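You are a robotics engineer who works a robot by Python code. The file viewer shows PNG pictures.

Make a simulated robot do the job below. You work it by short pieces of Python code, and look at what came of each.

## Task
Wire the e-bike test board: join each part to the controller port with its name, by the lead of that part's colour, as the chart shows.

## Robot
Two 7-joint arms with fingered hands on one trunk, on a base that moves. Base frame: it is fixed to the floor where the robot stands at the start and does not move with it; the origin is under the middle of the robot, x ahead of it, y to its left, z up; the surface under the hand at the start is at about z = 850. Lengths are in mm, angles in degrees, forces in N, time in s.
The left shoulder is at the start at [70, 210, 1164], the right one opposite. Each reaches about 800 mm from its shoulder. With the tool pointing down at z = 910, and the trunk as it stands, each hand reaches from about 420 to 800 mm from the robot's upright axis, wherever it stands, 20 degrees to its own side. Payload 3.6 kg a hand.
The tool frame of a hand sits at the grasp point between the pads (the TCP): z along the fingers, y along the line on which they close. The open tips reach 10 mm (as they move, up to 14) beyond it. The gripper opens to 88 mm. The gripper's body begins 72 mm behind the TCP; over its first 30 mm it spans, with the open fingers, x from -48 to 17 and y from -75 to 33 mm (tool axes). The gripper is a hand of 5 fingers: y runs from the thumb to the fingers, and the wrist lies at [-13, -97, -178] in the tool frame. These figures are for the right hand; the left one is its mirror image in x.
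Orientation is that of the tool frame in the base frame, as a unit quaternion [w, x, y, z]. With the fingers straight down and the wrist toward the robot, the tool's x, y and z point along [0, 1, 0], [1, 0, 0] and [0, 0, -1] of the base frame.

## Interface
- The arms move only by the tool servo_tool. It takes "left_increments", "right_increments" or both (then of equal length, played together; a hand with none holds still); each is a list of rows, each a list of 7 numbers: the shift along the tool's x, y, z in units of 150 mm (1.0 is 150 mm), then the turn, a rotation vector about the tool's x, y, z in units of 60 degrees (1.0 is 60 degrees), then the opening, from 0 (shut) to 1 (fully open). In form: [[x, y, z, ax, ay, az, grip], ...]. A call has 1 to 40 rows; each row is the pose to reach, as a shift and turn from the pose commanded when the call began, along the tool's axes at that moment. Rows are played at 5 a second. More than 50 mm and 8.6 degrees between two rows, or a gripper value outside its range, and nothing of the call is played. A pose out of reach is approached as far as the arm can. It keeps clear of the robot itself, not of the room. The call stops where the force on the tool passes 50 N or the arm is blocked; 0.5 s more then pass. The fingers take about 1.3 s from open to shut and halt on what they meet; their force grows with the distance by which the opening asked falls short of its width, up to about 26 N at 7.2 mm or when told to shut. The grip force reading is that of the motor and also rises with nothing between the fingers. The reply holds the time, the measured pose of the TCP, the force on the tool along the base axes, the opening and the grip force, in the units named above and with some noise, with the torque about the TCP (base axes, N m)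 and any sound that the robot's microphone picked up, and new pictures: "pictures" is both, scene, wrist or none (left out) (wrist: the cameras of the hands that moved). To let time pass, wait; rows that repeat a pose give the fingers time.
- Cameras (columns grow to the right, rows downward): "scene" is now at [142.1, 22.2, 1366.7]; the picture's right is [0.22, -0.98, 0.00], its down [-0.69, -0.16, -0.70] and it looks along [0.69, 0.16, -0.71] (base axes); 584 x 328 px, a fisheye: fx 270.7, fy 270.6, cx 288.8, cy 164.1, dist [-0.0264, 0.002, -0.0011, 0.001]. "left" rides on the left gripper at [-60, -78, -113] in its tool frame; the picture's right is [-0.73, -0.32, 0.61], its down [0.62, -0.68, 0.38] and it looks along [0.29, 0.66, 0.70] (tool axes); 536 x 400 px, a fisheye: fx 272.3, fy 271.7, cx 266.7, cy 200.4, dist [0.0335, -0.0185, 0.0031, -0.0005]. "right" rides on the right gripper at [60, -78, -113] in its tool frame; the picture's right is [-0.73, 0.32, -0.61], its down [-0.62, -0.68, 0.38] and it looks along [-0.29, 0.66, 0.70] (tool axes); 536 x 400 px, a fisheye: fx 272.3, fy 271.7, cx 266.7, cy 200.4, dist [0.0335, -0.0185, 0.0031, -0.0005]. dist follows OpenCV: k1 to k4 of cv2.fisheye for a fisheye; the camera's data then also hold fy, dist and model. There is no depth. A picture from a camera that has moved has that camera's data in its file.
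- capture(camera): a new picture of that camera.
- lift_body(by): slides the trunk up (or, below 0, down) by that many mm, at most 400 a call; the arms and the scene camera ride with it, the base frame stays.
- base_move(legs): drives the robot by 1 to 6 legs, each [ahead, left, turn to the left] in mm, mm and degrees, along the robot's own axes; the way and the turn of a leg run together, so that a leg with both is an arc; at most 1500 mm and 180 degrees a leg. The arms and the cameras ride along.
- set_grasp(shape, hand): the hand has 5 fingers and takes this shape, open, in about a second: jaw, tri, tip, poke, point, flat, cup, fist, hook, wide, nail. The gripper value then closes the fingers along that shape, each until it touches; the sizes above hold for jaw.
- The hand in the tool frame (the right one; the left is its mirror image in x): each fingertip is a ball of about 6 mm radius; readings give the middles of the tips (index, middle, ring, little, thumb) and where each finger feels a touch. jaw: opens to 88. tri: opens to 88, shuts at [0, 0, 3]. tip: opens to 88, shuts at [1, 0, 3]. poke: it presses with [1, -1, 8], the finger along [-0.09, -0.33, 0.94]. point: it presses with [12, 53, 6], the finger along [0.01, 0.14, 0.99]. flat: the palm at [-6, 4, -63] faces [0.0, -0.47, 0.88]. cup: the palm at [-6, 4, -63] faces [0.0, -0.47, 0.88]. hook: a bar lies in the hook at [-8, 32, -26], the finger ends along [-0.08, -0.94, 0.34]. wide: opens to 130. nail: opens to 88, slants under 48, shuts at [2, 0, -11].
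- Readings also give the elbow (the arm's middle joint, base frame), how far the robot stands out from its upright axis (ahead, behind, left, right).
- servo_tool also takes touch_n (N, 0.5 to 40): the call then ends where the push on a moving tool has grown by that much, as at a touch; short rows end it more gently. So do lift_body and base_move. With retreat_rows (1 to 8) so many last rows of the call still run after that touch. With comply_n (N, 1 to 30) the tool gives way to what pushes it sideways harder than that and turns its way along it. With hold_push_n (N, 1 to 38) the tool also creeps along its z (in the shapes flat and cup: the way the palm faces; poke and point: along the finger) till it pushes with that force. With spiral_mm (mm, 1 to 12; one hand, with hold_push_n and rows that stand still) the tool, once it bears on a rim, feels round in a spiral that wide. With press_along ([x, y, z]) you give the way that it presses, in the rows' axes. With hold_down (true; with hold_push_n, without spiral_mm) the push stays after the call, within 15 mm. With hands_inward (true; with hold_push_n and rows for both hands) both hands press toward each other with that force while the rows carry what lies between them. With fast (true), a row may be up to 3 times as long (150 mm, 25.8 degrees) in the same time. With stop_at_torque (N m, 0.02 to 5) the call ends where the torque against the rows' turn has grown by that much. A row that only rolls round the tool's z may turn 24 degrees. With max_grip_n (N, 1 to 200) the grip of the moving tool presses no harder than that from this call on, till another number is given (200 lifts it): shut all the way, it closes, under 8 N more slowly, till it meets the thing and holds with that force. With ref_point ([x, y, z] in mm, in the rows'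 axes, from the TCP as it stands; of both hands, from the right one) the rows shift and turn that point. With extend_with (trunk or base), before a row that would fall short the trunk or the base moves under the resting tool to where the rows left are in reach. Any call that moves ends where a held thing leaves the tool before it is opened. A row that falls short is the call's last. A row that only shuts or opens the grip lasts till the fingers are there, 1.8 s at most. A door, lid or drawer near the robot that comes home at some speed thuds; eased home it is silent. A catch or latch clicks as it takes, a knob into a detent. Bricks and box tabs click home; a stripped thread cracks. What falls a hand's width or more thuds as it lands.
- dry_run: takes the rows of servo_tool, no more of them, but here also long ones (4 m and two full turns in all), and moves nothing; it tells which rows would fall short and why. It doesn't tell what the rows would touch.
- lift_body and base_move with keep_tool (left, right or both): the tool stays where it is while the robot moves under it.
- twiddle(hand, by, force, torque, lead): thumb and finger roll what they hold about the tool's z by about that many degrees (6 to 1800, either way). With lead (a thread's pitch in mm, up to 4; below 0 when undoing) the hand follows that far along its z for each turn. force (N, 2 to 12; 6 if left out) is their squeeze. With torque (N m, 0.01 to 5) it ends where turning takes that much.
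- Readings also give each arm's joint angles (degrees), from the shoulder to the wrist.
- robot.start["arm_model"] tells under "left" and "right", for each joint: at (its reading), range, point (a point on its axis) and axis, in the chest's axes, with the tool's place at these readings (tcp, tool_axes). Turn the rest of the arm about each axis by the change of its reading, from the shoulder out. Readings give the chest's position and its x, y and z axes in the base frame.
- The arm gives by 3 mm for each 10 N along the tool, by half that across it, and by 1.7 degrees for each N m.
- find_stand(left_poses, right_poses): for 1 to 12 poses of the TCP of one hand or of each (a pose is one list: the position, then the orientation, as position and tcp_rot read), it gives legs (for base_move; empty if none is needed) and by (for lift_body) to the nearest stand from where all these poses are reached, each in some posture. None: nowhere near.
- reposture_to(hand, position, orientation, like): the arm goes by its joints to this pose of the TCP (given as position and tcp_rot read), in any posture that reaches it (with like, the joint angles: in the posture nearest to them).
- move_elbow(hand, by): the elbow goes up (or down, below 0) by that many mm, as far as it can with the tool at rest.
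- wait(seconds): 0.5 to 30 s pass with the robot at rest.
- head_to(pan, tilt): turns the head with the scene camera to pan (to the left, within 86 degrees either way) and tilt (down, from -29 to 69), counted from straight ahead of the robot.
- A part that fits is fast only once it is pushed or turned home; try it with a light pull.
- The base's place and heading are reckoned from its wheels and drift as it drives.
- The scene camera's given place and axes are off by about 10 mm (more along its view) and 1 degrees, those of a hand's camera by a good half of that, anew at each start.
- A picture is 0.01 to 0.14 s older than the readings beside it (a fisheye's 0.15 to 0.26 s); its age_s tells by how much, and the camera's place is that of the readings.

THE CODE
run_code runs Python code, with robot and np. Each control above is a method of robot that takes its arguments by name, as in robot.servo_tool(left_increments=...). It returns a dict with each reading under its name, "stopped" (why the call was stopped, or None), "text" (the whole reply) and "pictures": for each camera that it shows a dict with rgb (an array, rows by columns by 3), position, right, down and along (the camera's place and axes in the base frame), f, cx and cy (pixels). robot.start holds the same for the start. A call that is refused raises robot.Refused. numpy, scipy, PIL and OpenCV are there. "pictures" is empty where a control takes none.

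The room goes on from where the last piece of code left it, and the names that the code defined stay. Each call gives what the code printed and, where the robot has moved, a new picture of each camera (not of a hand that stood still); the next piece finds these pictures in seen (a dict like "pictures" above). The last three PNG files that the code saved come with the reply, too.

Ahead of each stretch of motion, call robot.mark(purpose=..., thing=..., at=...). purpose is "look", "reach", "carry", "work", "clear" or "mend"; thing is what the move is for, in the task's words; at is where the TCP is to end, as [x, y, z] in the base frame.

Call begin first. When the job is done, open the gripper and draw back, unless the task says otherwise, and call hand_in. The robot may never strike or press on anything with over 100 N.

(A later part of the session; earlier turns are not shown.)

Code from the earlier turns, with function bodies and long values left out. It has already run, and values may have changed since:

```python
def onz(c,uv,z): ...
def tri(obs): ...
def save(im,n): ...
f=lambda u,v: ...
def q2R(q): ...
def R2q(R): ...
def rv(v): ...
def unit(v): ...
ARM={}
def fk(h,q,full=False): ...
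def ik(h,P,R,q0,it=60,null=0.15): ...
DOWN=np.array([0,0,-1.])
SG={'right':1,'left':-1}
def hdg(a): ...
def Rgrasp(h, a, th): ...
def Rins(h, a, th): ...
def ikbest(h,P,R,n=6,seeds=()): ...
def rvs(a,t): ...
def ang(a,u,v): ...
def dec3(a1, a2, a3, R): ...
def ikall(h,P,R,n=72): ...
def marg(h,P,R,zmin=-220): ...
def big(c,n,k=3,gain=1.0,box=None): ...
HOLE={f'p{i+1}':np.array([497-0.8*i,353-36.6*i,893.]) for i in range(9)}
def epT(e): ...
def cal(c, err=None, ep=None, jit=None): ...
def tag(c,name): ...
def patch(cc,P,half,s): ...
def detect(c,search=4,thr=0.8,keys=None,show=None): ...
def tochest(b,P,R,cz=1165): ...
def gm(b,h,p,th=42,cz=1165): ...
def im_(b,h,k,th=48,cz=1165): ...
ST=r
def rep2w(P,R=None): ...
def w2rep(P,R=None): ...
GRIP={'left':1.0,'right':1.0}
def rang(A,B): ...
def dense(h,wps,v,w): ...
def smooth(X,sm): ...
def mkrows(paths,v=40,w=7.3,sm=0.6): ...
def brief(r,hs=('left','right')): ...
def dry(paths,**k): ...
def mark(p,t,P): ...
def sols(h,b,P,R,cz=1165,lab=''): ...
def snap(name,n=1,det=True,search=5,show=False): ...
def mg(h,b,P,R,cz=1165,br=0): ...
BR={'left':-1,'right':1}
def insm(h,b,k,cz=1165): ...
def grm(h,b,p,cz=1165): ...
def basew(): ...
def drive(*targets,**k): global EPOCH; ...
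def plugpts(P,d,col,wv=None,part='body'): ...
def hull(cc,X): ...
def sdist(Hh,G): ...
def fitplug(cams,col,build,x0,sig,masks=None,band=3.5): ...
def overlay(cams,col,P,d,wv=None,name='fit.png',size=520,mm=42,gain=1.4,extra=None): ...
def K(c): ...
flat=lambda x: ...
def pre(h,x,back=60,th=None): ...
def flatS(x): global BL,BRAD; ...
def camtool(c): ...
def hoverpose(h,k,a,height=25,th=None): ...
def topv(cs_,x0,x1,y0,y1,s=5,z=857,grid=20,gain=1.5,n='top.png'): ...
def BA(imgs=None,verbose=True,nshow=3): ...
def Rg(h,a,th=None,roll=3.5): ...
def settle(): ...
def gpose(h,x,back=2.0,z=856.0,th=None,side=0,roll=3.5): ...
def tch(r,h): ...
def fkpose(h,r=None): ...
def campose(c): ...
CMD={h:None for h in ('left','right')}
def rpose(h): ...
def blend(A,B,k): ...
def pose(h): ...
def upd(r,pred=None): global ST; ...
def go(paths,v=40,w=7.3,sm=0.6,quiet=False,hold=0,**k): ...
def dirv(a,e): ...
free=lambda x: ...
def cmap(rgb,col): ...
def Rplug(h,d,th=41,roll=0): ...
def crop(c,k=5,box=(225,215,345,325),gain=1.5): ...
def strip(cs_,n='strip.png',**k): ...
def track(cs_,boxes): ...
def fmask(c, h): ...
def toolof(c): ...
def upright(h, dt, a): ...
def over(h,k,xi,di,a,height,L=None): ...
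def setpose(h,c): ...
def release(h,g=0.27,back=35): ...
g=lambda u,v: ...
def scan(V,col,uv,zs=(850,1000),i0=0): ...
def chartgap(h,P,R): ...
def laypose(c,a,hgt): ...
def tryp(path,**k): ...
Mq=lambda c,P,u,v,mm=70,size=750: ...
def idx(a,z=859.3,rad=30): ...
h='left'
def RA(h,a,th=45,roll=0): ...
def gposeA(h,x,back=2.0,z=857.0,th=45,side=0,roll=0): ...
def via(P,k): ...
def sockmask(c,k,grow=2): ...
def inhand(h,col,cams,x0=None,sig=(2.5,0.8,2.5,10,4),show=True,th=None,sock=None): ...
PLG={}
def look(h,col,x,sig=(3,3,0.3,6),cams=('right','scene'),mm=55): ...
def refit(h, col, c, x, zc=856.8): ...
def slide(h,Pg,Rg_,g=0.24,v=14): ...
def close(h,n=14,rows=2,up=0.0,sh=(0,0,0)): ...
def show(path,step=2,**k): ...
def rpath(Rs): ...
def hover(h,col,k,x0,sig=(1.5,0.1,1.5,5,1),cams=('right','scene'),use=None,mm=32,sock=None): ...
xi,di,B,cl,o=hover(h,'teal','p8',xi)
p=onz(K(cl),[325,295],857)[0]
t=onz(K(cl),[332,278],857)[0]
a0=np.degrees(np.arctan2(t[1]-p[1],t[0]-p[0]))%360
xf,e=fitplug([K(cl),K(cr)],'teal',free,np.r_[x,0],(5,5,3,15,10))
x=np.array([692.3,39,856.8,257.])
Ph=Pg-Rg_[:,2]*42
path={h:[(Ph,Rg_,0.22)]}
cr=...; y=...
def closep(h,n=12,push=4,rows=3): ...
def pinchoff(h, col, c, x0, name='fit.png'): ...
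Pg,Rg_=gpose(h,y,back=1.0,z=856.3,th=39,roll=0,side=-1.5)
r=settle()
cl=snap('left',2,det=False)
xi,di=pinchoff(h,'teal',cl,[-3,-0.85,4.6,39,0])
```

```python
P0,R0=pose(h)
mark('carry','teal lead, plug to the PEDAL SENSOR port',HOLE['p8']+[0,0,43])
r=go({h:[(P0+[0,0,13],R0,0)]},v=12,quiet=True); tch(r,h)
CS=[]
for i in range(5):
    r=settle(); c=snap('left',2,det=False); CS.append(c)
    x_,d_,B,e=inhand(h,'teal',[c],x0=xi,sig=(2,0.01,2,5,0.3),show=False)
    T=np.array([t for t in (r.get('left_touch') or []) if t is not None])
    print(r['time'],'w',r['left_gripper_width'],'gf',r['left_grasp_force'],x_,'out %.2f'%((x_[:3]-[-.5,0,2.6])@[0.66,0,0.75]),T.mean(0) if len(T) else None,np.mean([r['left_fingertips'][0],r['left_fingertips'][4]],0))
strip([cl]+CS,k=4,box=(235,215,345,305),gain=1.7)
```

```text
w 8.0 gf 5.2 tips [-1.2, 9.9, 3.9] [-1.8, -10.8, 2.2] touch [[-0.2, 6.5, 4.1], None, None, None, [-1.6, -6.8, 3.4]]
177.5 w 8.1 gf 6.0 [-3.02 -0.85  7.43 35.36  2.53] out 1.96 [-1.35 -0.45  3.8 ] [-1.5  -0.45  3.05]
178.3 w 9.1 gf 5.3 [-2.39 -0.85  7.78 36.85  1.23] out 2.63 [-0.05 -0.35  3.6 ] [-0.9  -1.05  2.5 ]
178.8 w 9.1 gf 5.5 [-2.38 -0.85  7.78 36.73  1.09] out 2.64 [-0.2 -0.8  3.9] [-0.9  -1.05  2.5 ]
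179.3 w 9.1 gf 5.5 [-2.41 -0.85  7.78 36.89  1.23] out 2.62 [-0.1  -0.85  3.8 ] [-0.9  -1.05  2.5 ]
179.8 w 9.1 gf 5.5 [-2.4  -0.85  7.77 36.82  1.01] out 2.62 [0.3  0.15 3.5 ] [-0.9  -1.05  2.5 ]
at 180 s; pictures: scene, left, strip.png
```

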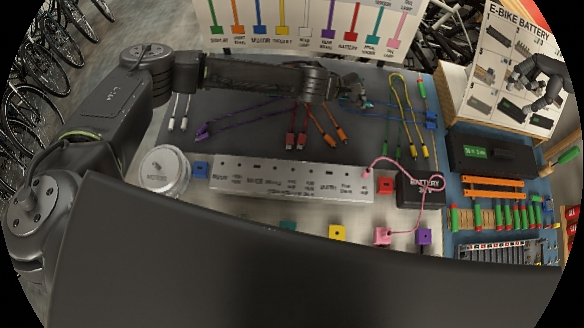

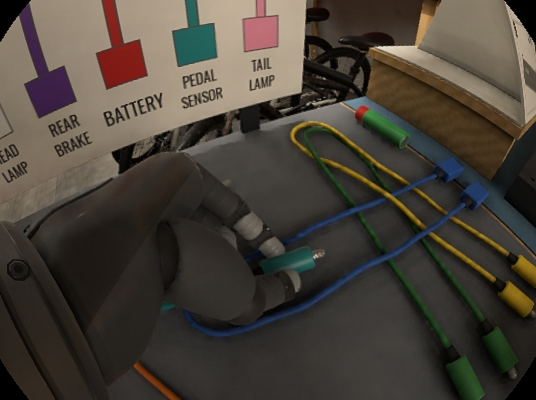

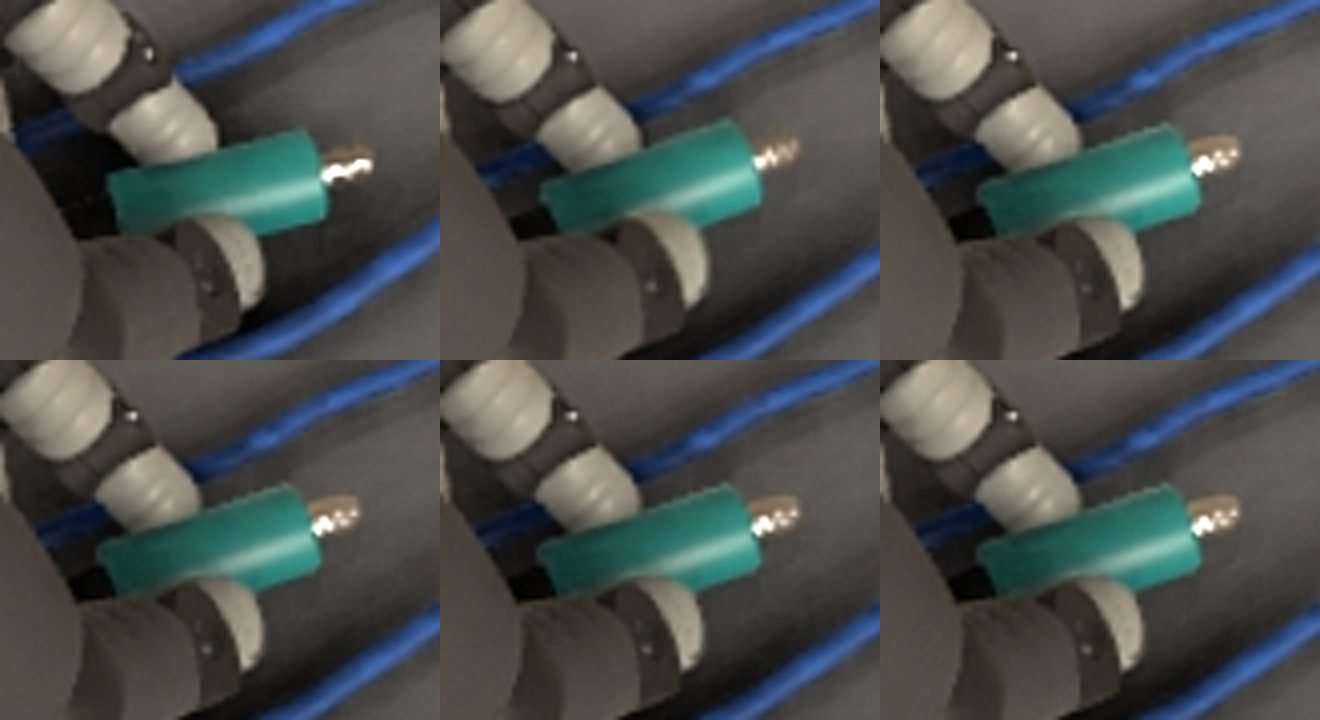

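```python
xi=np.array([-2.9,-0.85,6.8,37.5,0.]); di=np.array([-np.cos(np.radians(xi[3])),0,np.sin(np.radians(xi[3]))])
P0,R0=pose(h); Pe,Re=over(h,'p8',xi,di,-75,15); print(rang(R0,Re))
Rm=blend((P0,R0),(P0,upright(h,di,-55)),0.5)[1]
F_,tot=rpath([R0,Rm,Re]); print(tot)
path={h:[(np.array([680,48,888.]),F_(0.1),0),(np.array([660,58,900.]),F_(0.3),0),(np.array([635,66,908.]),F_(0.52),0)]}
def state(h,col,x0):
    r=settle(); c=snap(h,2,det=False)
    x_,d_,B,e=inhand(h,col,[c],x0=x0,sig=(2,0.01,2,5,0.3),show=False)
    T=np.array([t for t in (r.get(h+'_touch') or []) if t is not None])
    print(r['time'],'w',r[h+'_gripper_width'],'gf',r[h+'_grasp_force'],x_,'out %.2f'%((x_[:3]-[SG[h]*.5,0,2.6])@[-SG[h]*0.63,0,0.777]),'touch',T.tolist(),'tips',r[h+'_fingertips'][0],r[h+'_fingertips'][4],'F',r[h+'_force'])
    return c
if tryp(path,v=28,w=6):
    show(path,4,v=28,w=6)
    r=go(path,v=28,w=6); c=state(h,'teal',xi); CS.append(c)
    strip(CS[-2:],k=4,box=(235,215,345,305),gain=1.7)
```

```text
160.6799351548919
161.53232581926753
17 rows every row is in reach
[686  46 881] chart 184 cam [606  93 999] wr [ 619  191 1006] lf 882 m 49
[670  53 894] chart 195 cam [573 119 988] wr [ 608  209 1009] lf 910 m 45
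[654  60 902] chart 200 cam [554 149 969] wr [ 604  226 1008] lf 932 m 42
[637  65 907] chart 199 cam [550 179 951] wr [ 605  239 1007] lf 948 m 41
[635  66 908] chart 198 cam [551 183 948] wr [ 606  240 1008] lf 950 m 41
t 183.5 stopped: None | base [175.3, 196.6, -9.8] chest z 1222.8
  >> left_touch [[0.1, 6.2, 4.1], None, None, None, [-0.4, -7.0, 2.7]]
  >> left joints allow a turn about the tool's z of [270.0, -90.0]
  left [635.35  65.97 907.76] F [0.8, -0.1, -0.4] w 9.0 gf 5.3 q [  69   36 -104  104  -23   -6   77]
184.2 w 9.0 gf 5.3 [-3.55 -0.85  5.47 22.49  1.46] out 0.31 touch [[0.6, 6.6, 4.5], [0.3, -5.8, 3.4]] tips [0.6, 10.1, 3.8] [-0.4, -9.9, 1.9] F [-0.5, 0.7, 0.4]
at 184 s; pictures: scene, left, strip.png
```

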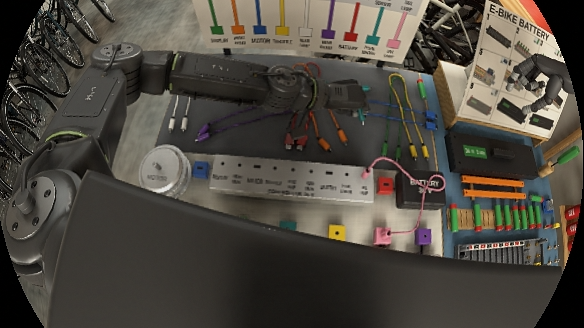

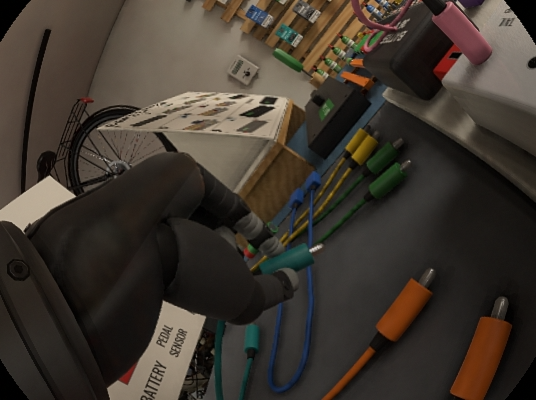

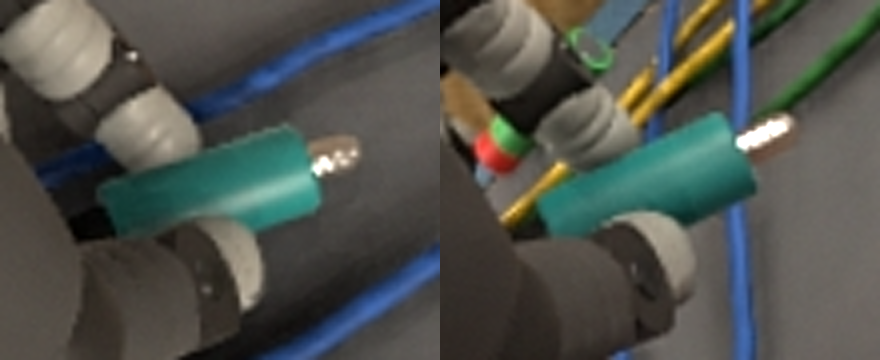

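```python
xi=np.array([-3.55,-0.85,5.5,23,0.]); di=np.array([-np.cos(np.radians(xi[3])),0,np.sin(np.radians(xi[3]))]); out=np.array([di[2],0,-di[0]])
cr=snap('right',4); cs=snap('scene',4); BA(verbose=False); big(cr,'r.png',4,1.3,box=(90,90,290,260))
P0,R0=pose(h); print('plug dir',R0@di,'y',R0[:,1],'out',R0@out)
A0=np.array([725,175,835.])
def cordchk(path,A0,di,step=3,**k):
    rows,ab=mkrows(path,**k); out=np.array([abs(di[2])*-np.sign(di[0]),0,abs(di[0])]); b=basew()
    for hh in ab:
        for P,R in ab[hh][1:-1:step]+ab[hh][-1:]:
            u=R.T@unit(A0-P); print(np.round(P).astype(int),'u: tail %.2f y %.2f out %.2f'%(-u@di,u[1],u@out),'dist %d'%np.linalg.norm(A0-P),'cam',np.round(P+R@[60*SG[hh],-78,-113]).astype(int),'m',round(mg(hh,b,P,R,ST['chest position'][2],BR[hh])))
for a in (-90,-105):
    Pe,Re=over(h,'p8',xi,di,a,15); F_,tot=rpath([R0,Re]); print(a,tot)
    path={h:[(np.array([590,78,925.]),F_(0.45),0),(np.array([530,92,942.]),F_(0.85),0),(Pe,Re,0)]}
    cordchk(path,A0,di,v=28,w=6)
```

```text
plug dir [-0.8  -0.3  -0.52] y [-0.01 -0.86  0.52] out [ 0.6  -0.42 -0.68]
-90 91.29051274297461
[632  67 909] u: tail 0.39 y -0.85 out 0.35 dist 160 cam [551 188 945] m 41
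[612  72 917] u: tail 0.22 y -0.94 out 0.25 dist 173 cam [556 211 931] m 41
[591  78 924] u: tail 0.03 y -0.99 out 0.12 dist 188 cam [568 226 921] m 37
[562  84 933] u: tail -0.14 y -0.99 out -0.01 dist 210 cam [575 233 920] m 34
[531  92 941] u: tail -0.31 y -0.94 out -0.16 dist 235 cam [581 232 925] m 24
[489 102 939] u: tail -0.39 y -0.88 out -0.27 dist 267 cam [567 230 928] m 16
[488 102 939] u: tail -0.39 y -0.88 out -0.27 dist 268 cam [566 230 928] m 16
-105 102.6168518890044
[632  67 909] u: tail 0.39 y -0.85 out 0.34 dist 160 cam [552 188 945] m 42
[615  72 916] u: tail 0.24 y -0.95 out 0.21 dist 171 cam [562 211 929] m 44
[597  76 922] u: tail 0.07 y -1.00 out 0.06 dist 183 cam [579 225 918] m 32
[574  82 930] u: tail -0.09 y -0.99 out -0.10 dist 201 cam [594 229 914] m 29
[547  88 937] u: tail -0.24 y -0.93 out -0.27 dist 222 cam [606 224 917] m 21
[513  96 941] u: tail -0.35 y -0.83 out -0.42 dist 249 cam [607 212 925] m 12
[489 102 939] u: tail -0.39 y -0.78 out -0.49 dist 267 cam [597 205 928] m 8
at 184 s; pictures: r.png
```

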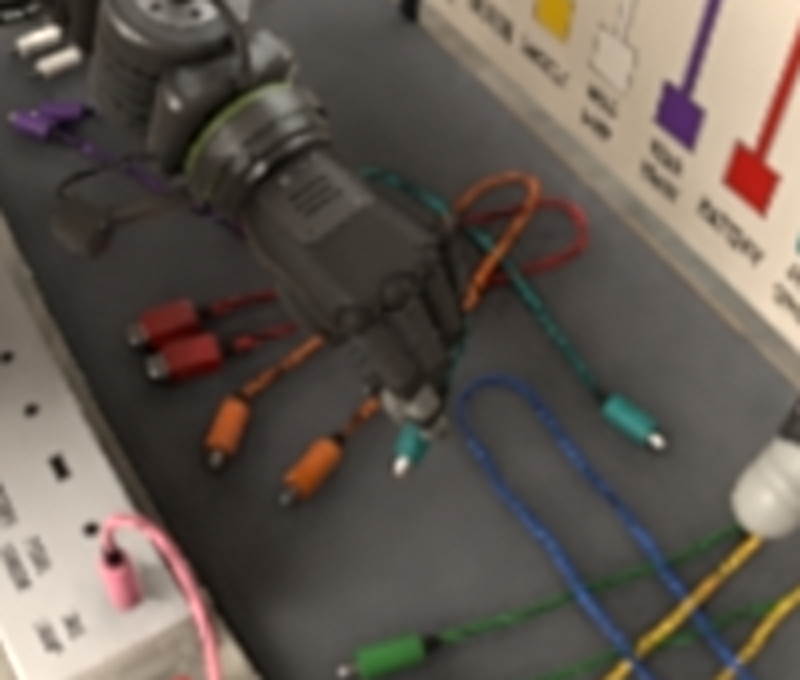

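```python
xi[3]=26; di=np.array([-np.cos(np.radians(xi[3])),0,np.sin(np.radians(xi[3]))])
Pe,Re=over(h,'p8',xi,di,-86,15); F_,tot=rpath([R0,Re])
path={h:[(np.array([595,77,924.]),F_(0.5),0),(np.array([535,91,941.]),F_(0.9),0),(Pe,Re,0)]}
if tryp(path,v=20,w=6):
    r=go(path,v=20,w=6); c=state(h,'teal',xi)
    xi,di,B,cl,o=hover(h,'teal','p8',xi,sig=(2,0.05,2,8,2),use=[0,1])
```

```text
19 rows every row is in reach
t 188.2 stopped: stopped in row 18 (left hand): the held thing left the tool; the commanded pose is now the measured one | base [175.3, 196.6, -9.8] chest z 1222.7
  >> left joints allow a turn about the tool's z of [140.0, -180.0]
  >> stopped in row 18 (left hand) the held thing left the tool; the commanded pose is now the measured one
  left [524.2   94.55 939.3 ] F [0.5, 0.3, 0.5] w 0.0 gf 1.3 q [ 55  42 -84 109 -50  44  30]
188.7 w 0.0 gf 12.0 [14.48 -0.85  9.05 31.6  -0.03] out 14.45 touch [] tips [-1.5, 2.8, 3.4] [1.3, -5.5, 2.5] F [0.3, -0.2, -0.3]
xi [ 45.16  -0.84 -18.87  -9.08 -14.44] e 0.40 dir [ 0.09  0.6  -0.79] tip-hole [41.78  6.57 74.43] centre-hole [39.9  -6.72 91.87] tool-cmd [-0.74  0.87  0.8 ] holes [2, 13, 12]
at 189 s; pictures: scene, left, fit.png
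```

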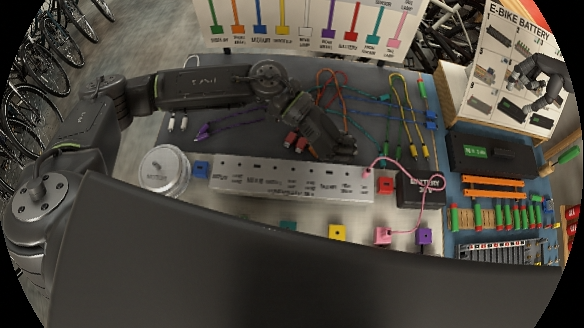

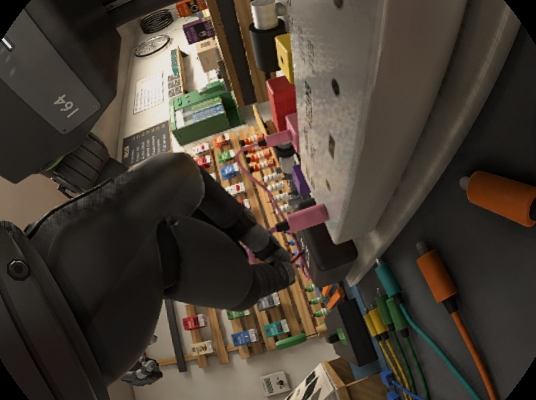

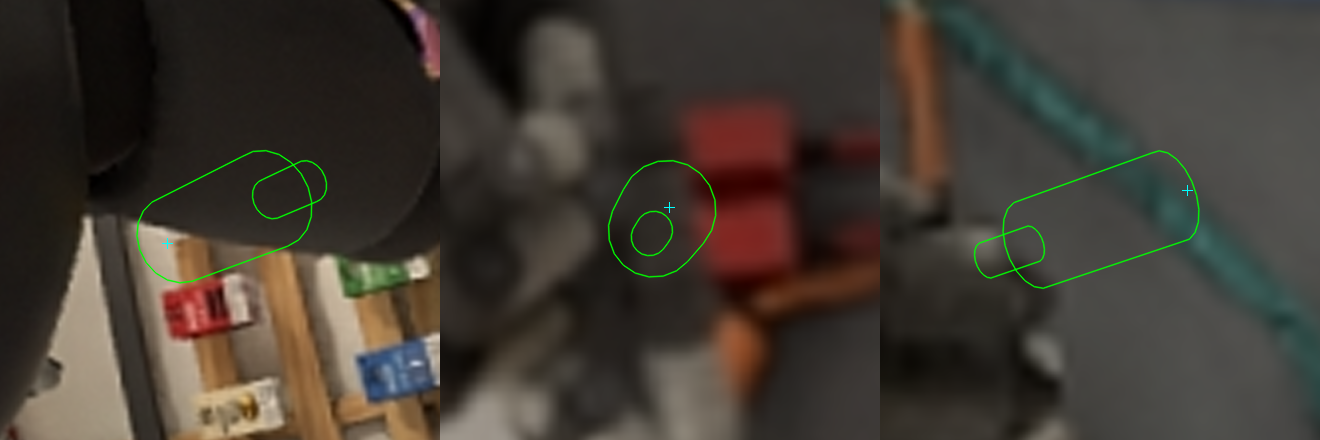

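```python
cr=snap('right',6); cs=snap('scene',6); cl=snap('left',3); BA(verbose=False)
big(cr,'r.png',5,1.3,box=(80,90,330,330)); big(cs,'s.png',5,1.4,box=(180,50,460,200)); big(cl,'l.png',4,1.6,box=(320,150,536,400))
```

```text
at 189 s; pictures: r.png, s.png, l.png
```

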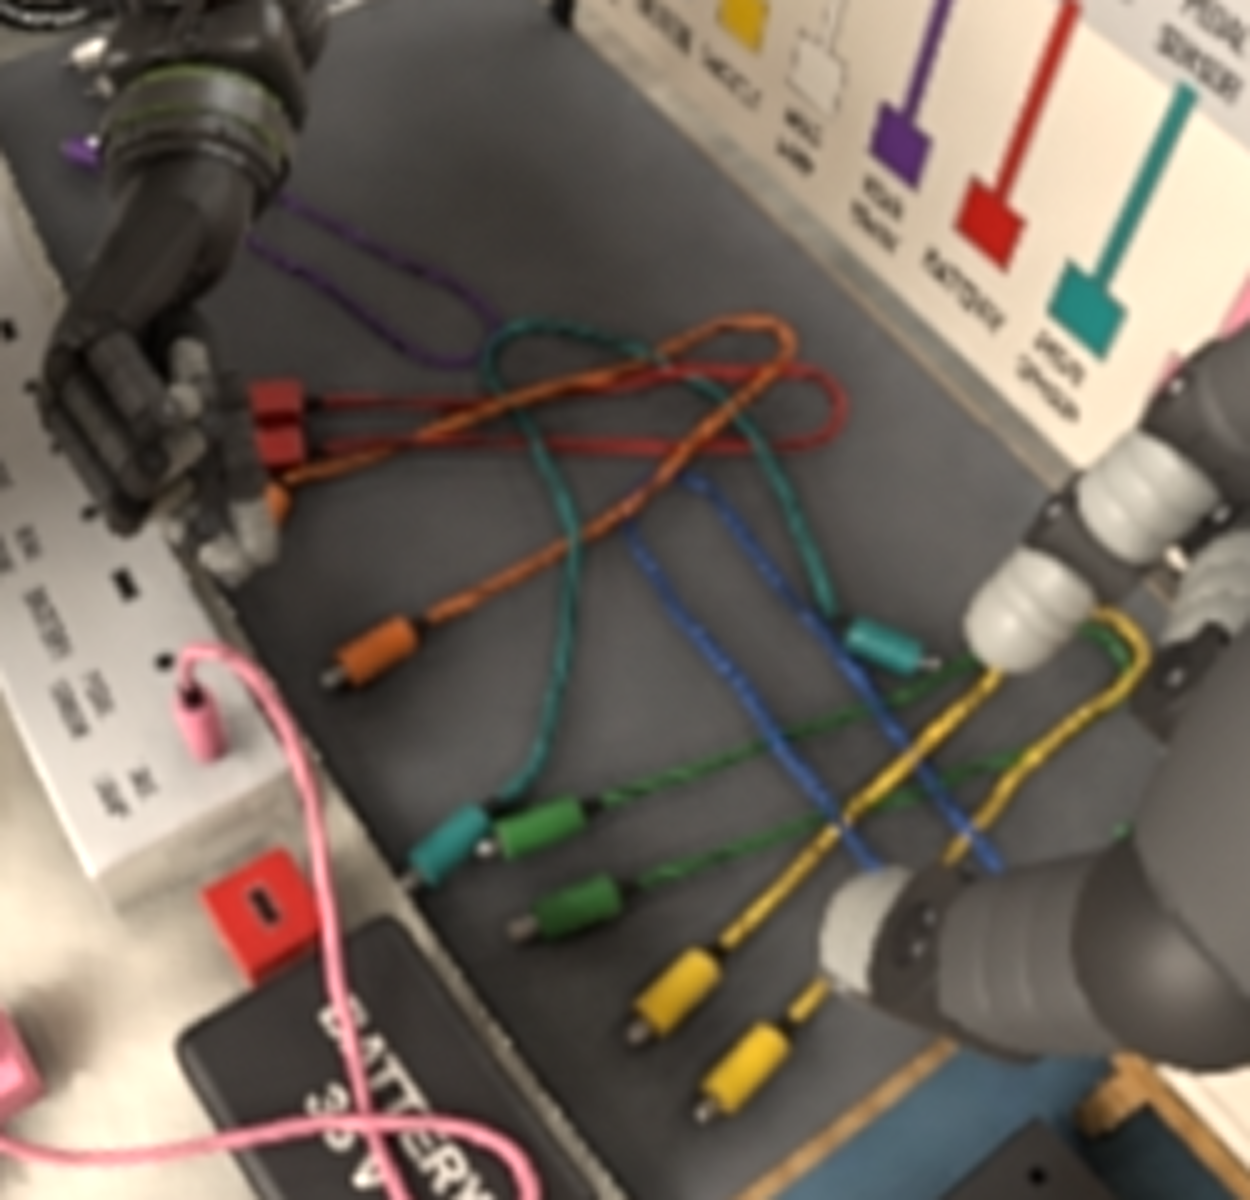

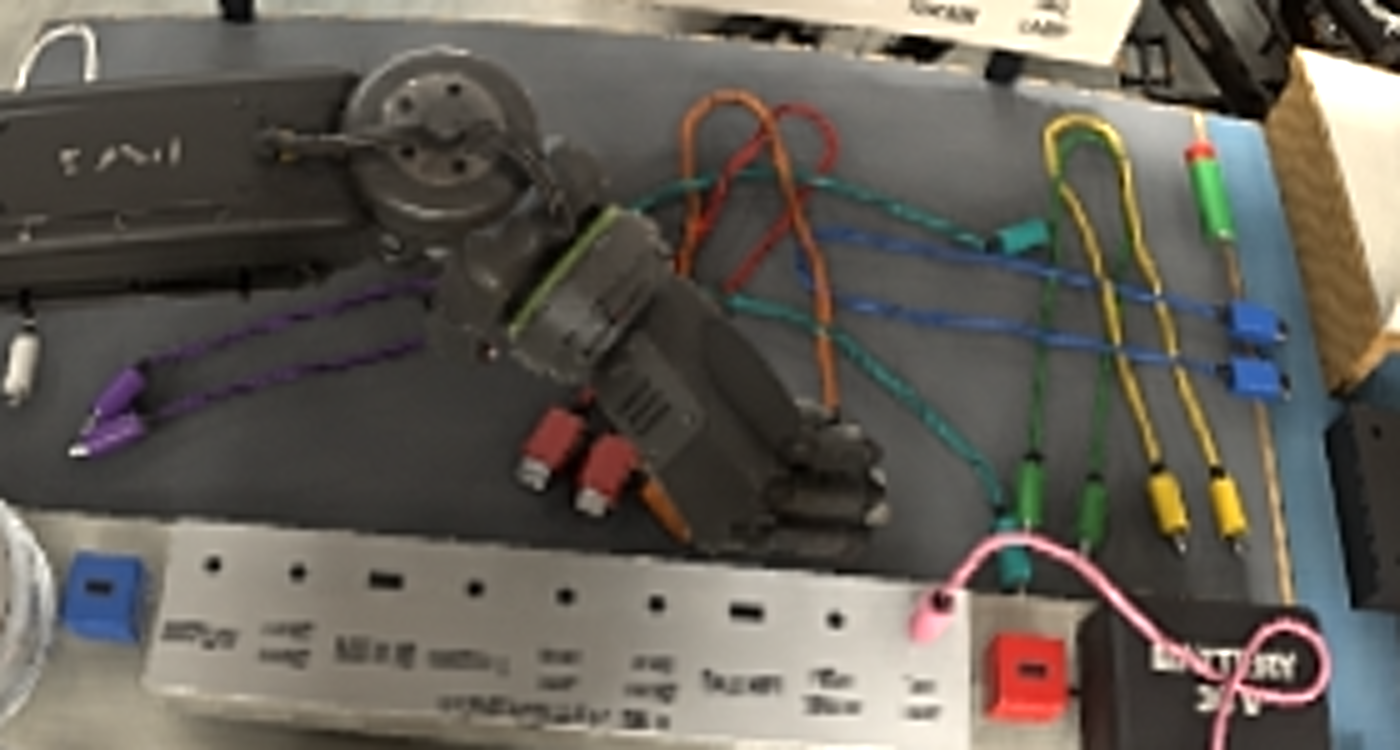

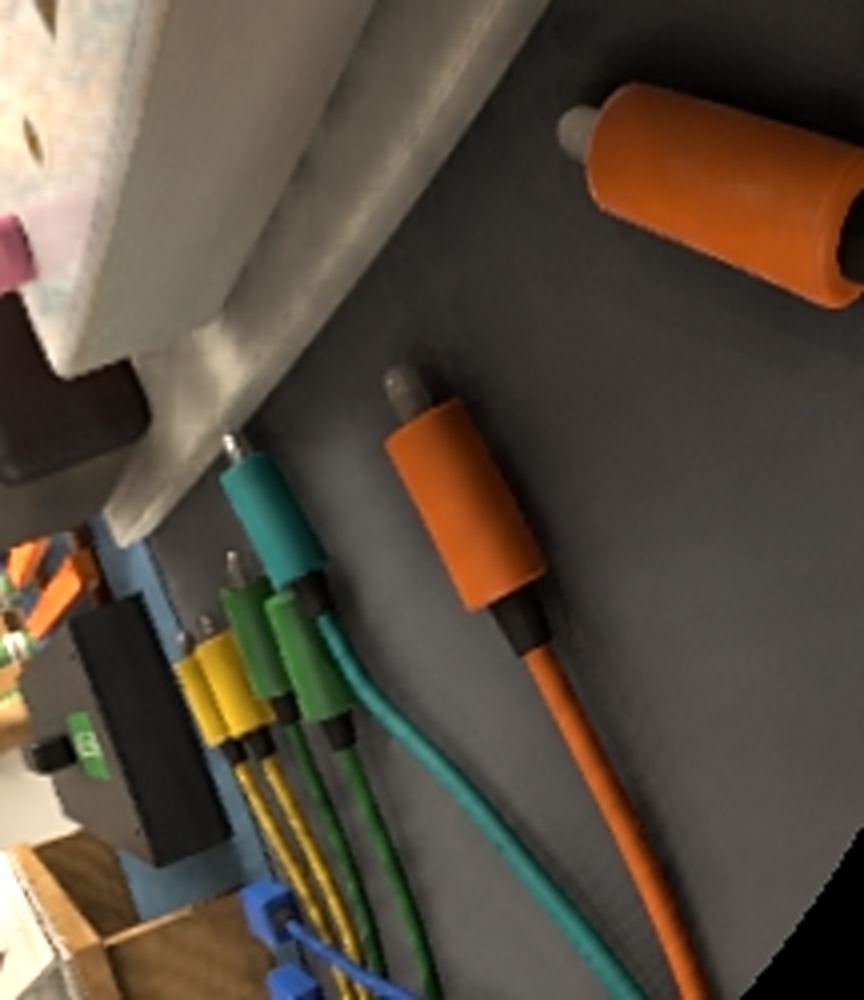

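```python
def guess(c,uv,uvt,z=857):
    p=onz(K(c),uv,z)[0]; t=onz(K(c),uvt,z)[0]; return np.array([p[0],p[1],856.8,np.degrees(np.arctan2(t[1]-p[1],t[0]-p[0]))%360])
fr=lambda u,v:[80+u/5-0.4,90+v/5-0.4]
G={('teal',0):(fr(450,843),fr(405,885),[cl,cr]),('teal',1):(fr(885,645),fr(935,663),[cr,cs]),('orange',1):(fr(378,650),fr(328,683),[cl,cr]),('green',0):(fr(540,830),fr(485,850),[cr,cs]),('green',1):(fr(578,908),fr(515,930),[cr,cs]),('yellow',0):(fr(678,990),fr(635,1030),[cr,cs]),('yellow',1):(fr(745,1068),fr(703,1112),[cr,cs])}
for k,(a,b,V) in G.items():
    x,e=fitplug([K(v) for v in V],k[0],flat,guess(cr,a,b),(3,3,0.05,8)); PLG[k]=x; print(k,x,round(e,2))
Pt,Rt=toolof(cl)
pts=[Pt+Rt@np.array(t) for t in ST['left_fingertips']]
overlay([K(cr),K(cs)],None,Pt+Rt@[20,0,-45],None,mm=65,size=700,extra=pts+[Pt+Rt@np.array(p) for p in ([40,20,-38],[48,0,-75],[48,30,-75])],gain=2.0)
```

```text
('teal', 0) [542.82   6.77 857.22 188.26] 0.16
('teal', 1) [722.4  -18.91 856.81 302.16] 0.13
('orange', 1) [562.03  86.37 857.09 187.9 ] 0.17
('green', 0) [571.76  -4.8  856.82 167.94] 0.11
('green', 1) [564.58 -36.27 856.81 168.04] 0.09
('yellow', 0) [572.81 -78.56 856.8  189.88] 0.13
('yellow', 1) [ 573.71 -112.19  856.81  188.81] 0.11
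at 189 s; pictures: fit.png
```

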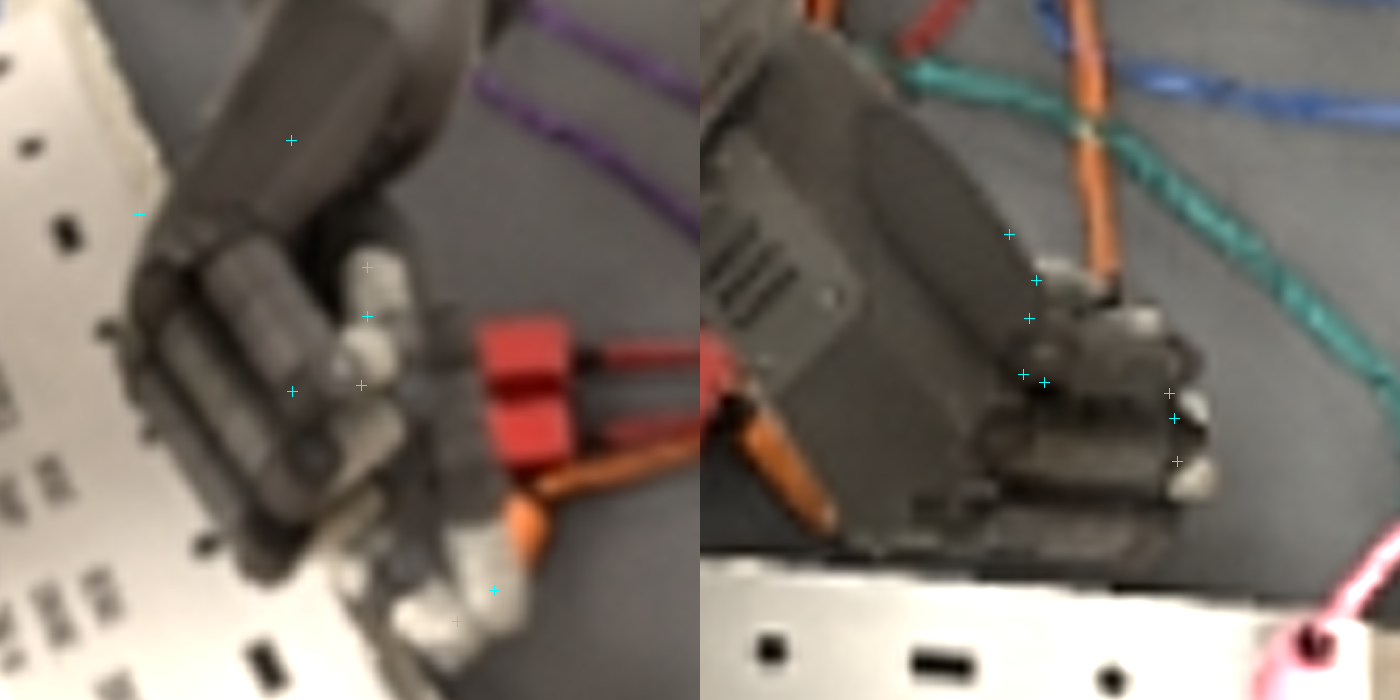

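```python
Q=Pt+Rt@[20,0,-45]; V=[K(cr),K(cs)]
for nm,a,b in [('little PIP',(313,450),(480,360)),('little DIP',(350,362),(440,322)),('ring PIP',(290,500),(475,455)),('mid PIP',(268,560),(450,525))]:
    X,e=tri([(V[0],Mq(V[0],Q,*a,65,700)),(V[1],Mq(V[1],Q,*b,65,700))]); t=Rt.T@(X-Pt); print(nm,t,np.round(e,1),'down@39',round(t[0]*0.63+t[2]*0.777,1),'@33',round(t[0]*0.545+t[2]*0.839,1))
topv([cr,cs],490,640,-60,130,s=3.5,z=855,grid=20)
```

```text
little PIP [ 37.48  16.11 -30.47] [3.8 3.2] down@39 -0.1 @33 -5.1
little DIP [ 38.27   6.06 -38.91] [1.3 1.1] down@39 -6.1 @33 -11.8
ring PIP [ 26.18  24.46 -25.99] [1.1 0.9] down@39 -3.7 @33 -7.5
mid PIP [ 11.54  29.86 -21.87] [0.7 0.5] down@39 -9.7 @33 -12.1
at 189 s; pictures: top.png
```

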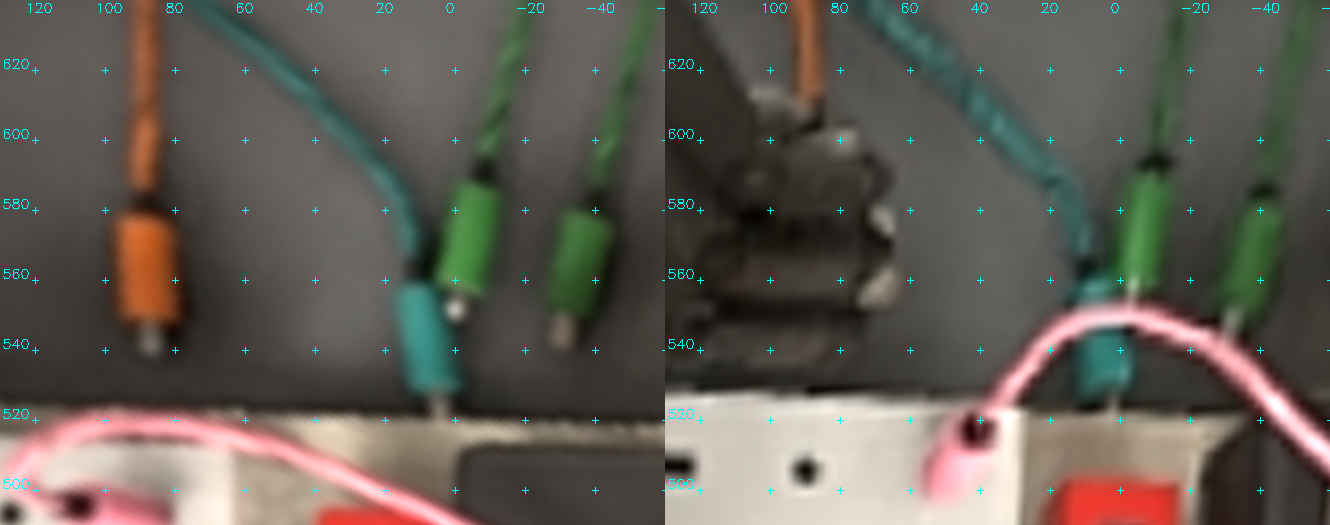

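```python
def show(path,step=2,**k):
    rows,ab=mkrows(path,**k); b=basew(); cz=ST['chest position'][2]
    for h in ab:
        L=ab[h]; L=L[step//2:-1:step]+L[-1:]
        for P,R in L: print(np.round(P).astype(int),'chart',round(chartgap(h,P,R)),'cam',np.round(P+R@[60*SG[h],-78,-113]).astype(int),'wr',np.round(P+R@ARM[h]['wt']).astype(int),'lf',np.round(P+R@[-37.5*SG[h],16,-30.5]-[0,0,6.5]).astype(int),'m',round(mg(h,b,P,R,cz,BR[h])))
x=PLG['teal',0]; GRIP[h]=0.08
P0,R0=pose(h); Pg,Rg_=gpose(h,x,back=0.5,z=856.3,th=34,roll=0); Ph=Pg-Rg_[:,2]*42
F_,tot=rpath([R0,Rg_]); print(tot)
path={h:[(np.array([565,85,940.]),F_(0.4),0.22),(np.array([585,40,920.]),F_(0.85),0.22),(Ph,Rg_,0.22)]}
ok=tryp(path); show(path,3)
```

```text
120.14081255932294
19 rows every row is in reach
[528  94 939] chart 202 cam [577 235 935] wr [ 604  260 1028] lf [517  99 982] m 30
[547  89 940] chart 191 cam [569 237 956] wr [ 615  250 1043] lf [549  83 984] m 37
[565  83 939] chart 175 cam [566 227 983] wr [ 631  234 1057] lf [582  69 978] m 38
[574  66 931] chart 162 cam [ 563  195 1006] wr [ 644  204 1062] lf [605  47 961] m 43
[582  47 923] chart 144 cam [ 570  156 1025] wr [ 661  172 1061] lf [625  30 939] m 38
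[573  17 900] chart 138 cam [ 572  101 1024] wr [ 665  131 1041] lf [623   7 901] m 38
[570  10 894] chart 138 cam [ 572   89 1021] wr [ 664  122 1034] lf [619   1 891] m 36
at 189 s; pictures: scene
```

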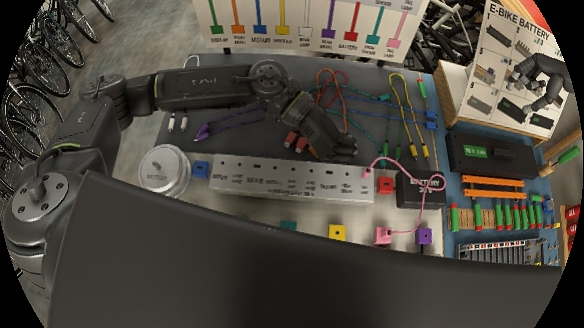

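```python
mark('mend','teal lead, dropped plug',Pg)
r=go(path); settle()
cl=snap(h,2); cr=snap('right',4); BA(verbose=False); print(len(cl['obs']),toolof(cl)[0]-pose(h)[0])
y=refit(h,'teal',cl,x)
Pt,Rt=toolof(cl)
Pg,Rg_=gpose(h,y,back=0.0,z=856.3,th=34,roll=0,side=-1)
overlay([K(cl),K(cr)],'teal',*flat(y),mm=50,size=600,gain=1.8,extra=[Pg+Rg_@p for p in ([0,15,3],[0,-16,3],[37.5,16,-30.5])])
```

```text
t 193.2 stopped: None | base [175.3, 196.6, -9.8] chest z 1222.3
  >> left joints allow a turn about the tool's z of [50.0, -30.0]
  left [569.4    9.9  893.38] F [0.6, -0.7, 0.5] w 19.6 gf 0.1 q [  86    9 -120   78  -28   32  145]
2 [-1.37 -0.06  2.32]
refit [542.81   6.99 858.42 188.76] 0.124 -> [543.77   7.03 856.8  188.76]
at 194 s; pictures: scene, left, fit.png
```

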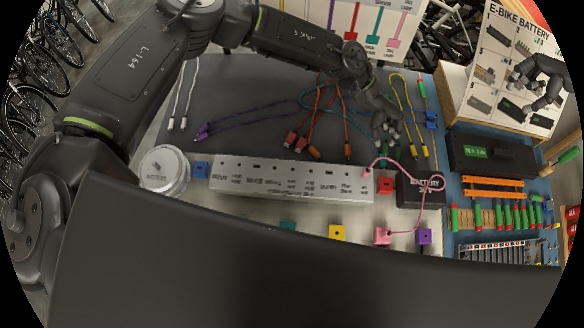

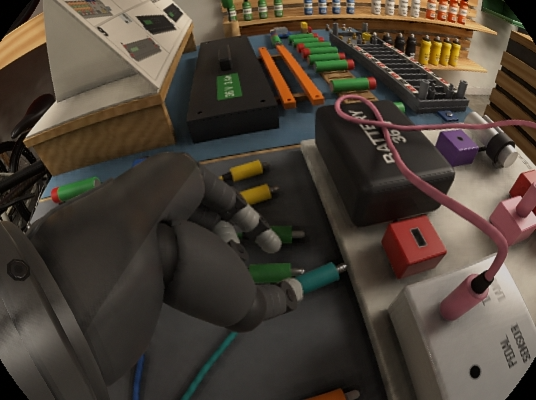

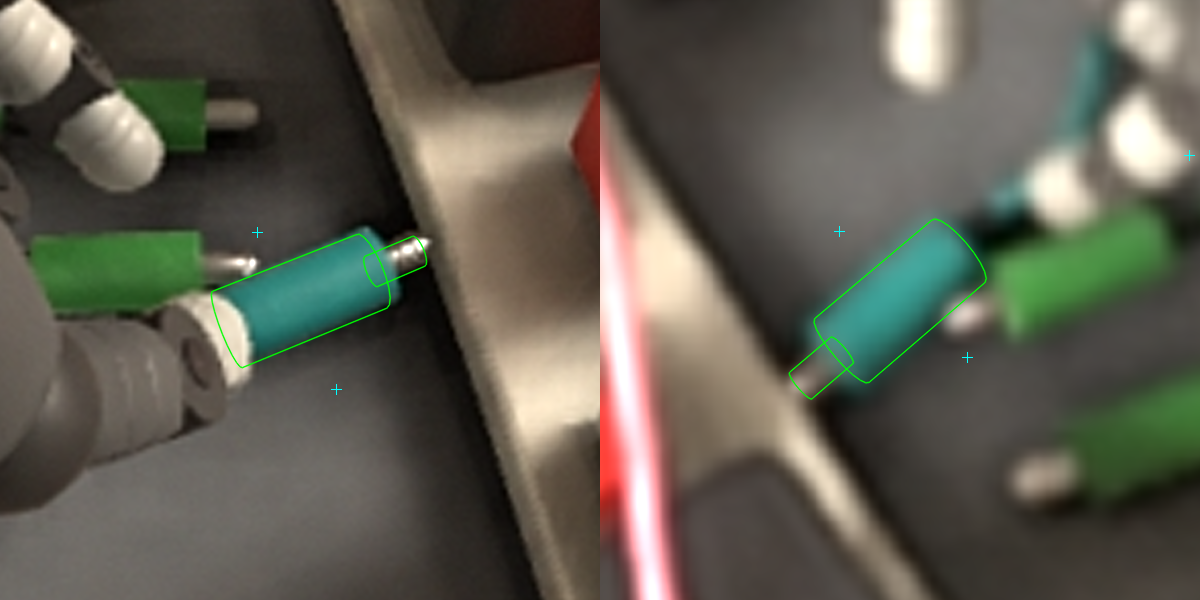

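```python
Pg,Rg_=gpose(h,y,back=-1.0,z=856.0,th=34,roll=0,side=0)
r=slide(h,Pg,Rg_,g=0.215)
r=closep(h,n=13,push=7); r=settle(); tch(r,h); print(r['left_force'])
cl=snap('left',2,det=False)
xi,di=pinchoff(h,'teal',cl,[-2,-0.85,4.6,34,0])
```

```text
t 196.4 stopped: stopped in row 6 (left hand): the force on the tool changed by as much as was asked; the commanded pose now lies on the row's line, as far along as the tool got | base [175.3, 196.6, -9.8] chest z 1222.2
  >> left_touch [None, None, None, None, [5.2, -18.2, 10.3]]
  >> left joints allow a turn about the tool's z of [50.0, -30.0]
  >> stopped in row 6 (left hand) the force on the tool changed by as much as was asked; the commanded pose now lies on the row's line, as far along as the tool got
  left [546.3   6.4 860.8] F [1.2, -0.7, 1.0] w 18.0 gf 0.1 q [  82    8 -122   79  -29   28  144]
   w 18.0 gf 0.1 tips [0.5, 15.6, 3.3] [0.5, -15.8, 3.0] touch [None, None, None, None, [5.2, -18.2, 10.3]]
   at [546.3   6.4 860.8] want [545.75   6.63 858.51] F [1.2, -0.7, 1.0]
   w 9.8 gf 13.3 tips [-2.1, 9.2, 3.1] [-2.3, -10.9, 2.3] touch [[-1.5, 6.7, 3.6], None, None, None, [-0.2, -8.0, 5.1]]
   F [-0.3, 1.3, 6.8] None [548.1    5.91 859.6 ] t 198.2
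   w 9.8 gf 13.4 tips [-2.1, 9.2, 3.1] [-1.5, -10.2, 2.0] touch [[-2.1, 5.8, 3.4], None, None, None, [-0.6, -7.6, 4.8]]
[-0.9, 2.5, 6.4]
xi [-2.37 -0.85  3.49 30.55  0.4 ] e 0.14 out -0.2 along 2.1
at 199 s; pictures: scene, left, fit.png
```

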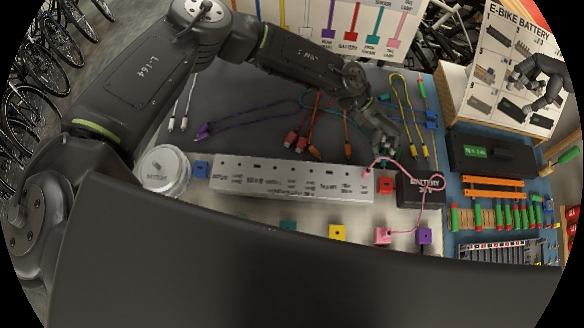

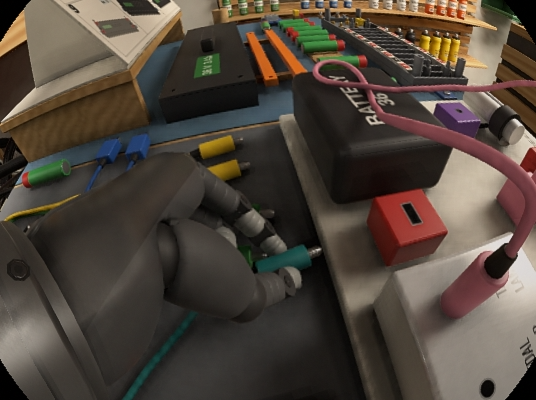

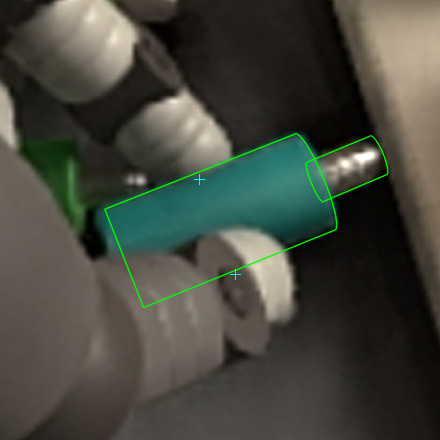

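```python
P0,R0=pose(h)
mark('carry','teal lead, plug to the PEDAL SENSOR port',HOLE['p8']+[0,0,43])
r=go({h:[(P0+[3,3,12],R0,0),(P0+[10,14,28],R0,0)]},v=14,quiet=True); tch(r,h)
CS=[cl]; c=state(h,'teal',xi); CS.append(c); CMD[h]=rpose(h)
strip(CS[-2:],k=4,box=(235,215,345,305),gain=1.5)
xi=np.array([-2.4,-0.85,3.8,32,0.]); di=np.array([-np.cos(np.radians(xi[3])),0,np.sin(np.radians(xi[3]))])
P0,R0=pose(h); Pe,Re=over(h,'p8',xi,di,-65,15); R1=Rg(h,205,33,0)
F_,tot=rpath([R1,Re]); print(tot)
path={h:[(np.array([560,70,925.]),R1,0),(np.array([510,118,945.]),R1,0),(np.array([445,122,950.]),F_(0.15),0),(np.array([455,112,950.]),F_(0.6),0),(Pe+[-4,1,4],Re,0),(Pe,Re,0)]}
ok=tryp(path,v=26,w=6); show(path,3,v=26,w=6)
```

```text
w 9.8 gf 6.0 tips [-1.1, 10.2, 3.0] [-1.5, -10.2, 2.0] touch [[-0.7, 6.9, 4.0], None, None, None, [-1.3, -5.9, 3.3]]
200.7 w 9.8 gf 6.1 [-1.75 -0.85  2.69 32.03  0.72] out -0.71 touch [[-0.9, 6.8, 4.7], [-0.9, -6.0, 2.3]] tips [-1.1, 10.2, 3.0] [-1.5, -10.2, 2.0] F [0.2, -0.5, -0.8]
120.57901997084136
29 rows every row is in reach
[558  31 892] chart 158 cam [ 555  110 1019] wr [ 645  148 1033] lf [609  25 890] m 42
[546  83 930] chart 204 cam [ 524  158 1058] wr [ 603  216 1072] lf [597  88 929] m 36
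[490 119 946] chart 266 cam [ 462  199 1070] wr [ 543  253 1089] lf [540 122 949] m 18
[446 121 950] chart 320 cam [ 406  217 1057] wr [ 489  259 1092] lf [493 117 964] m 8
[449 118 950] chart 326 cam [ 404  231 1038] wr [ 483  261 1089] lf [488 108 975] m 7
[453 114 950] chart 329 cam [ 411  242 1017] wr [ 480  265 1084] lf [481 102 984] m 7
[458 111 949] chart 327 cam [426 250 995] wr [ 481  268 1075] lf [473  99 990] m 8
[468 107 946] chart 317 cam [454 253 974] wr [ 491  271 1064] lf [470  97 990] m 11
[479 103 943] chart 303 cam [486 252 956] wr [ 504  272 1052] lf [467  99 986] m 14
[487 100 938] chart 292 cam [504 249 947] wr [ 514  272 1043] lf [470  99 979] m 17
at 201 s; pictures: scene, left, strip.png
```

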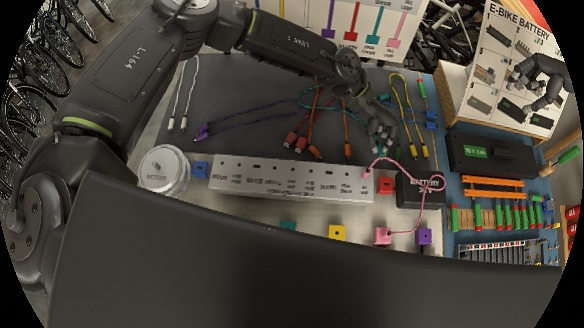

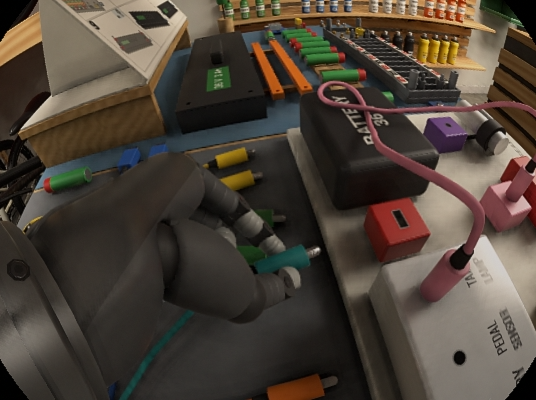

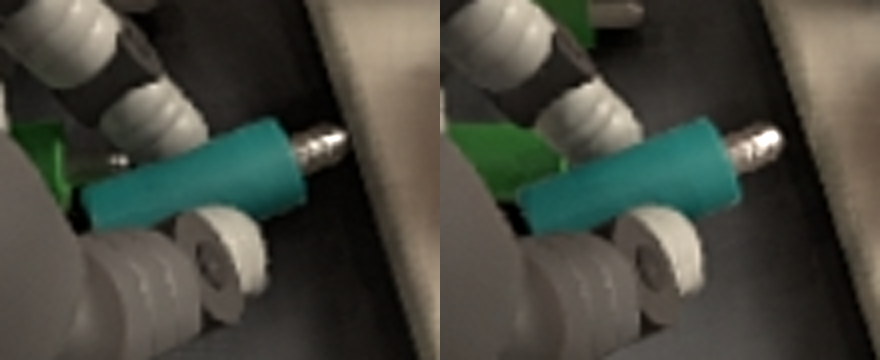

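```python
r=upd(robot.servo_tool(left_increments=[[0,0,0,0,0,0,0]]*3,max_grip_n=20)); tch(r,h); print(r['stopped'])
c=state(h,'teal',xi); CS.append(c)
strip(CS[-2:],k=4,box=(235,215,345,305),gain=1.5)
```

```text
w 8.8 gf 8.7 tips [-1.1, 10.2, 3.0] [-1.0, -10.7, 1.9] touch [[-0.3, 6.0, 4.0], None, None, None, [-0.7, -5.9, 2.6]]
None
201.9 w 8.7 gf 8.7 [-1.39 -0.85  3.51 33.22  0.31] out 0.15 touch [[-1.6, 6.4, 3.9], [-1.1, -5.8, 3.2]] tips [-1.1, 10.2, 3.0] [-1.0, -10.7, 1.9] F [0.0, 1.1, 0.4]
at 202 s; pictures: scene, strip.png
```

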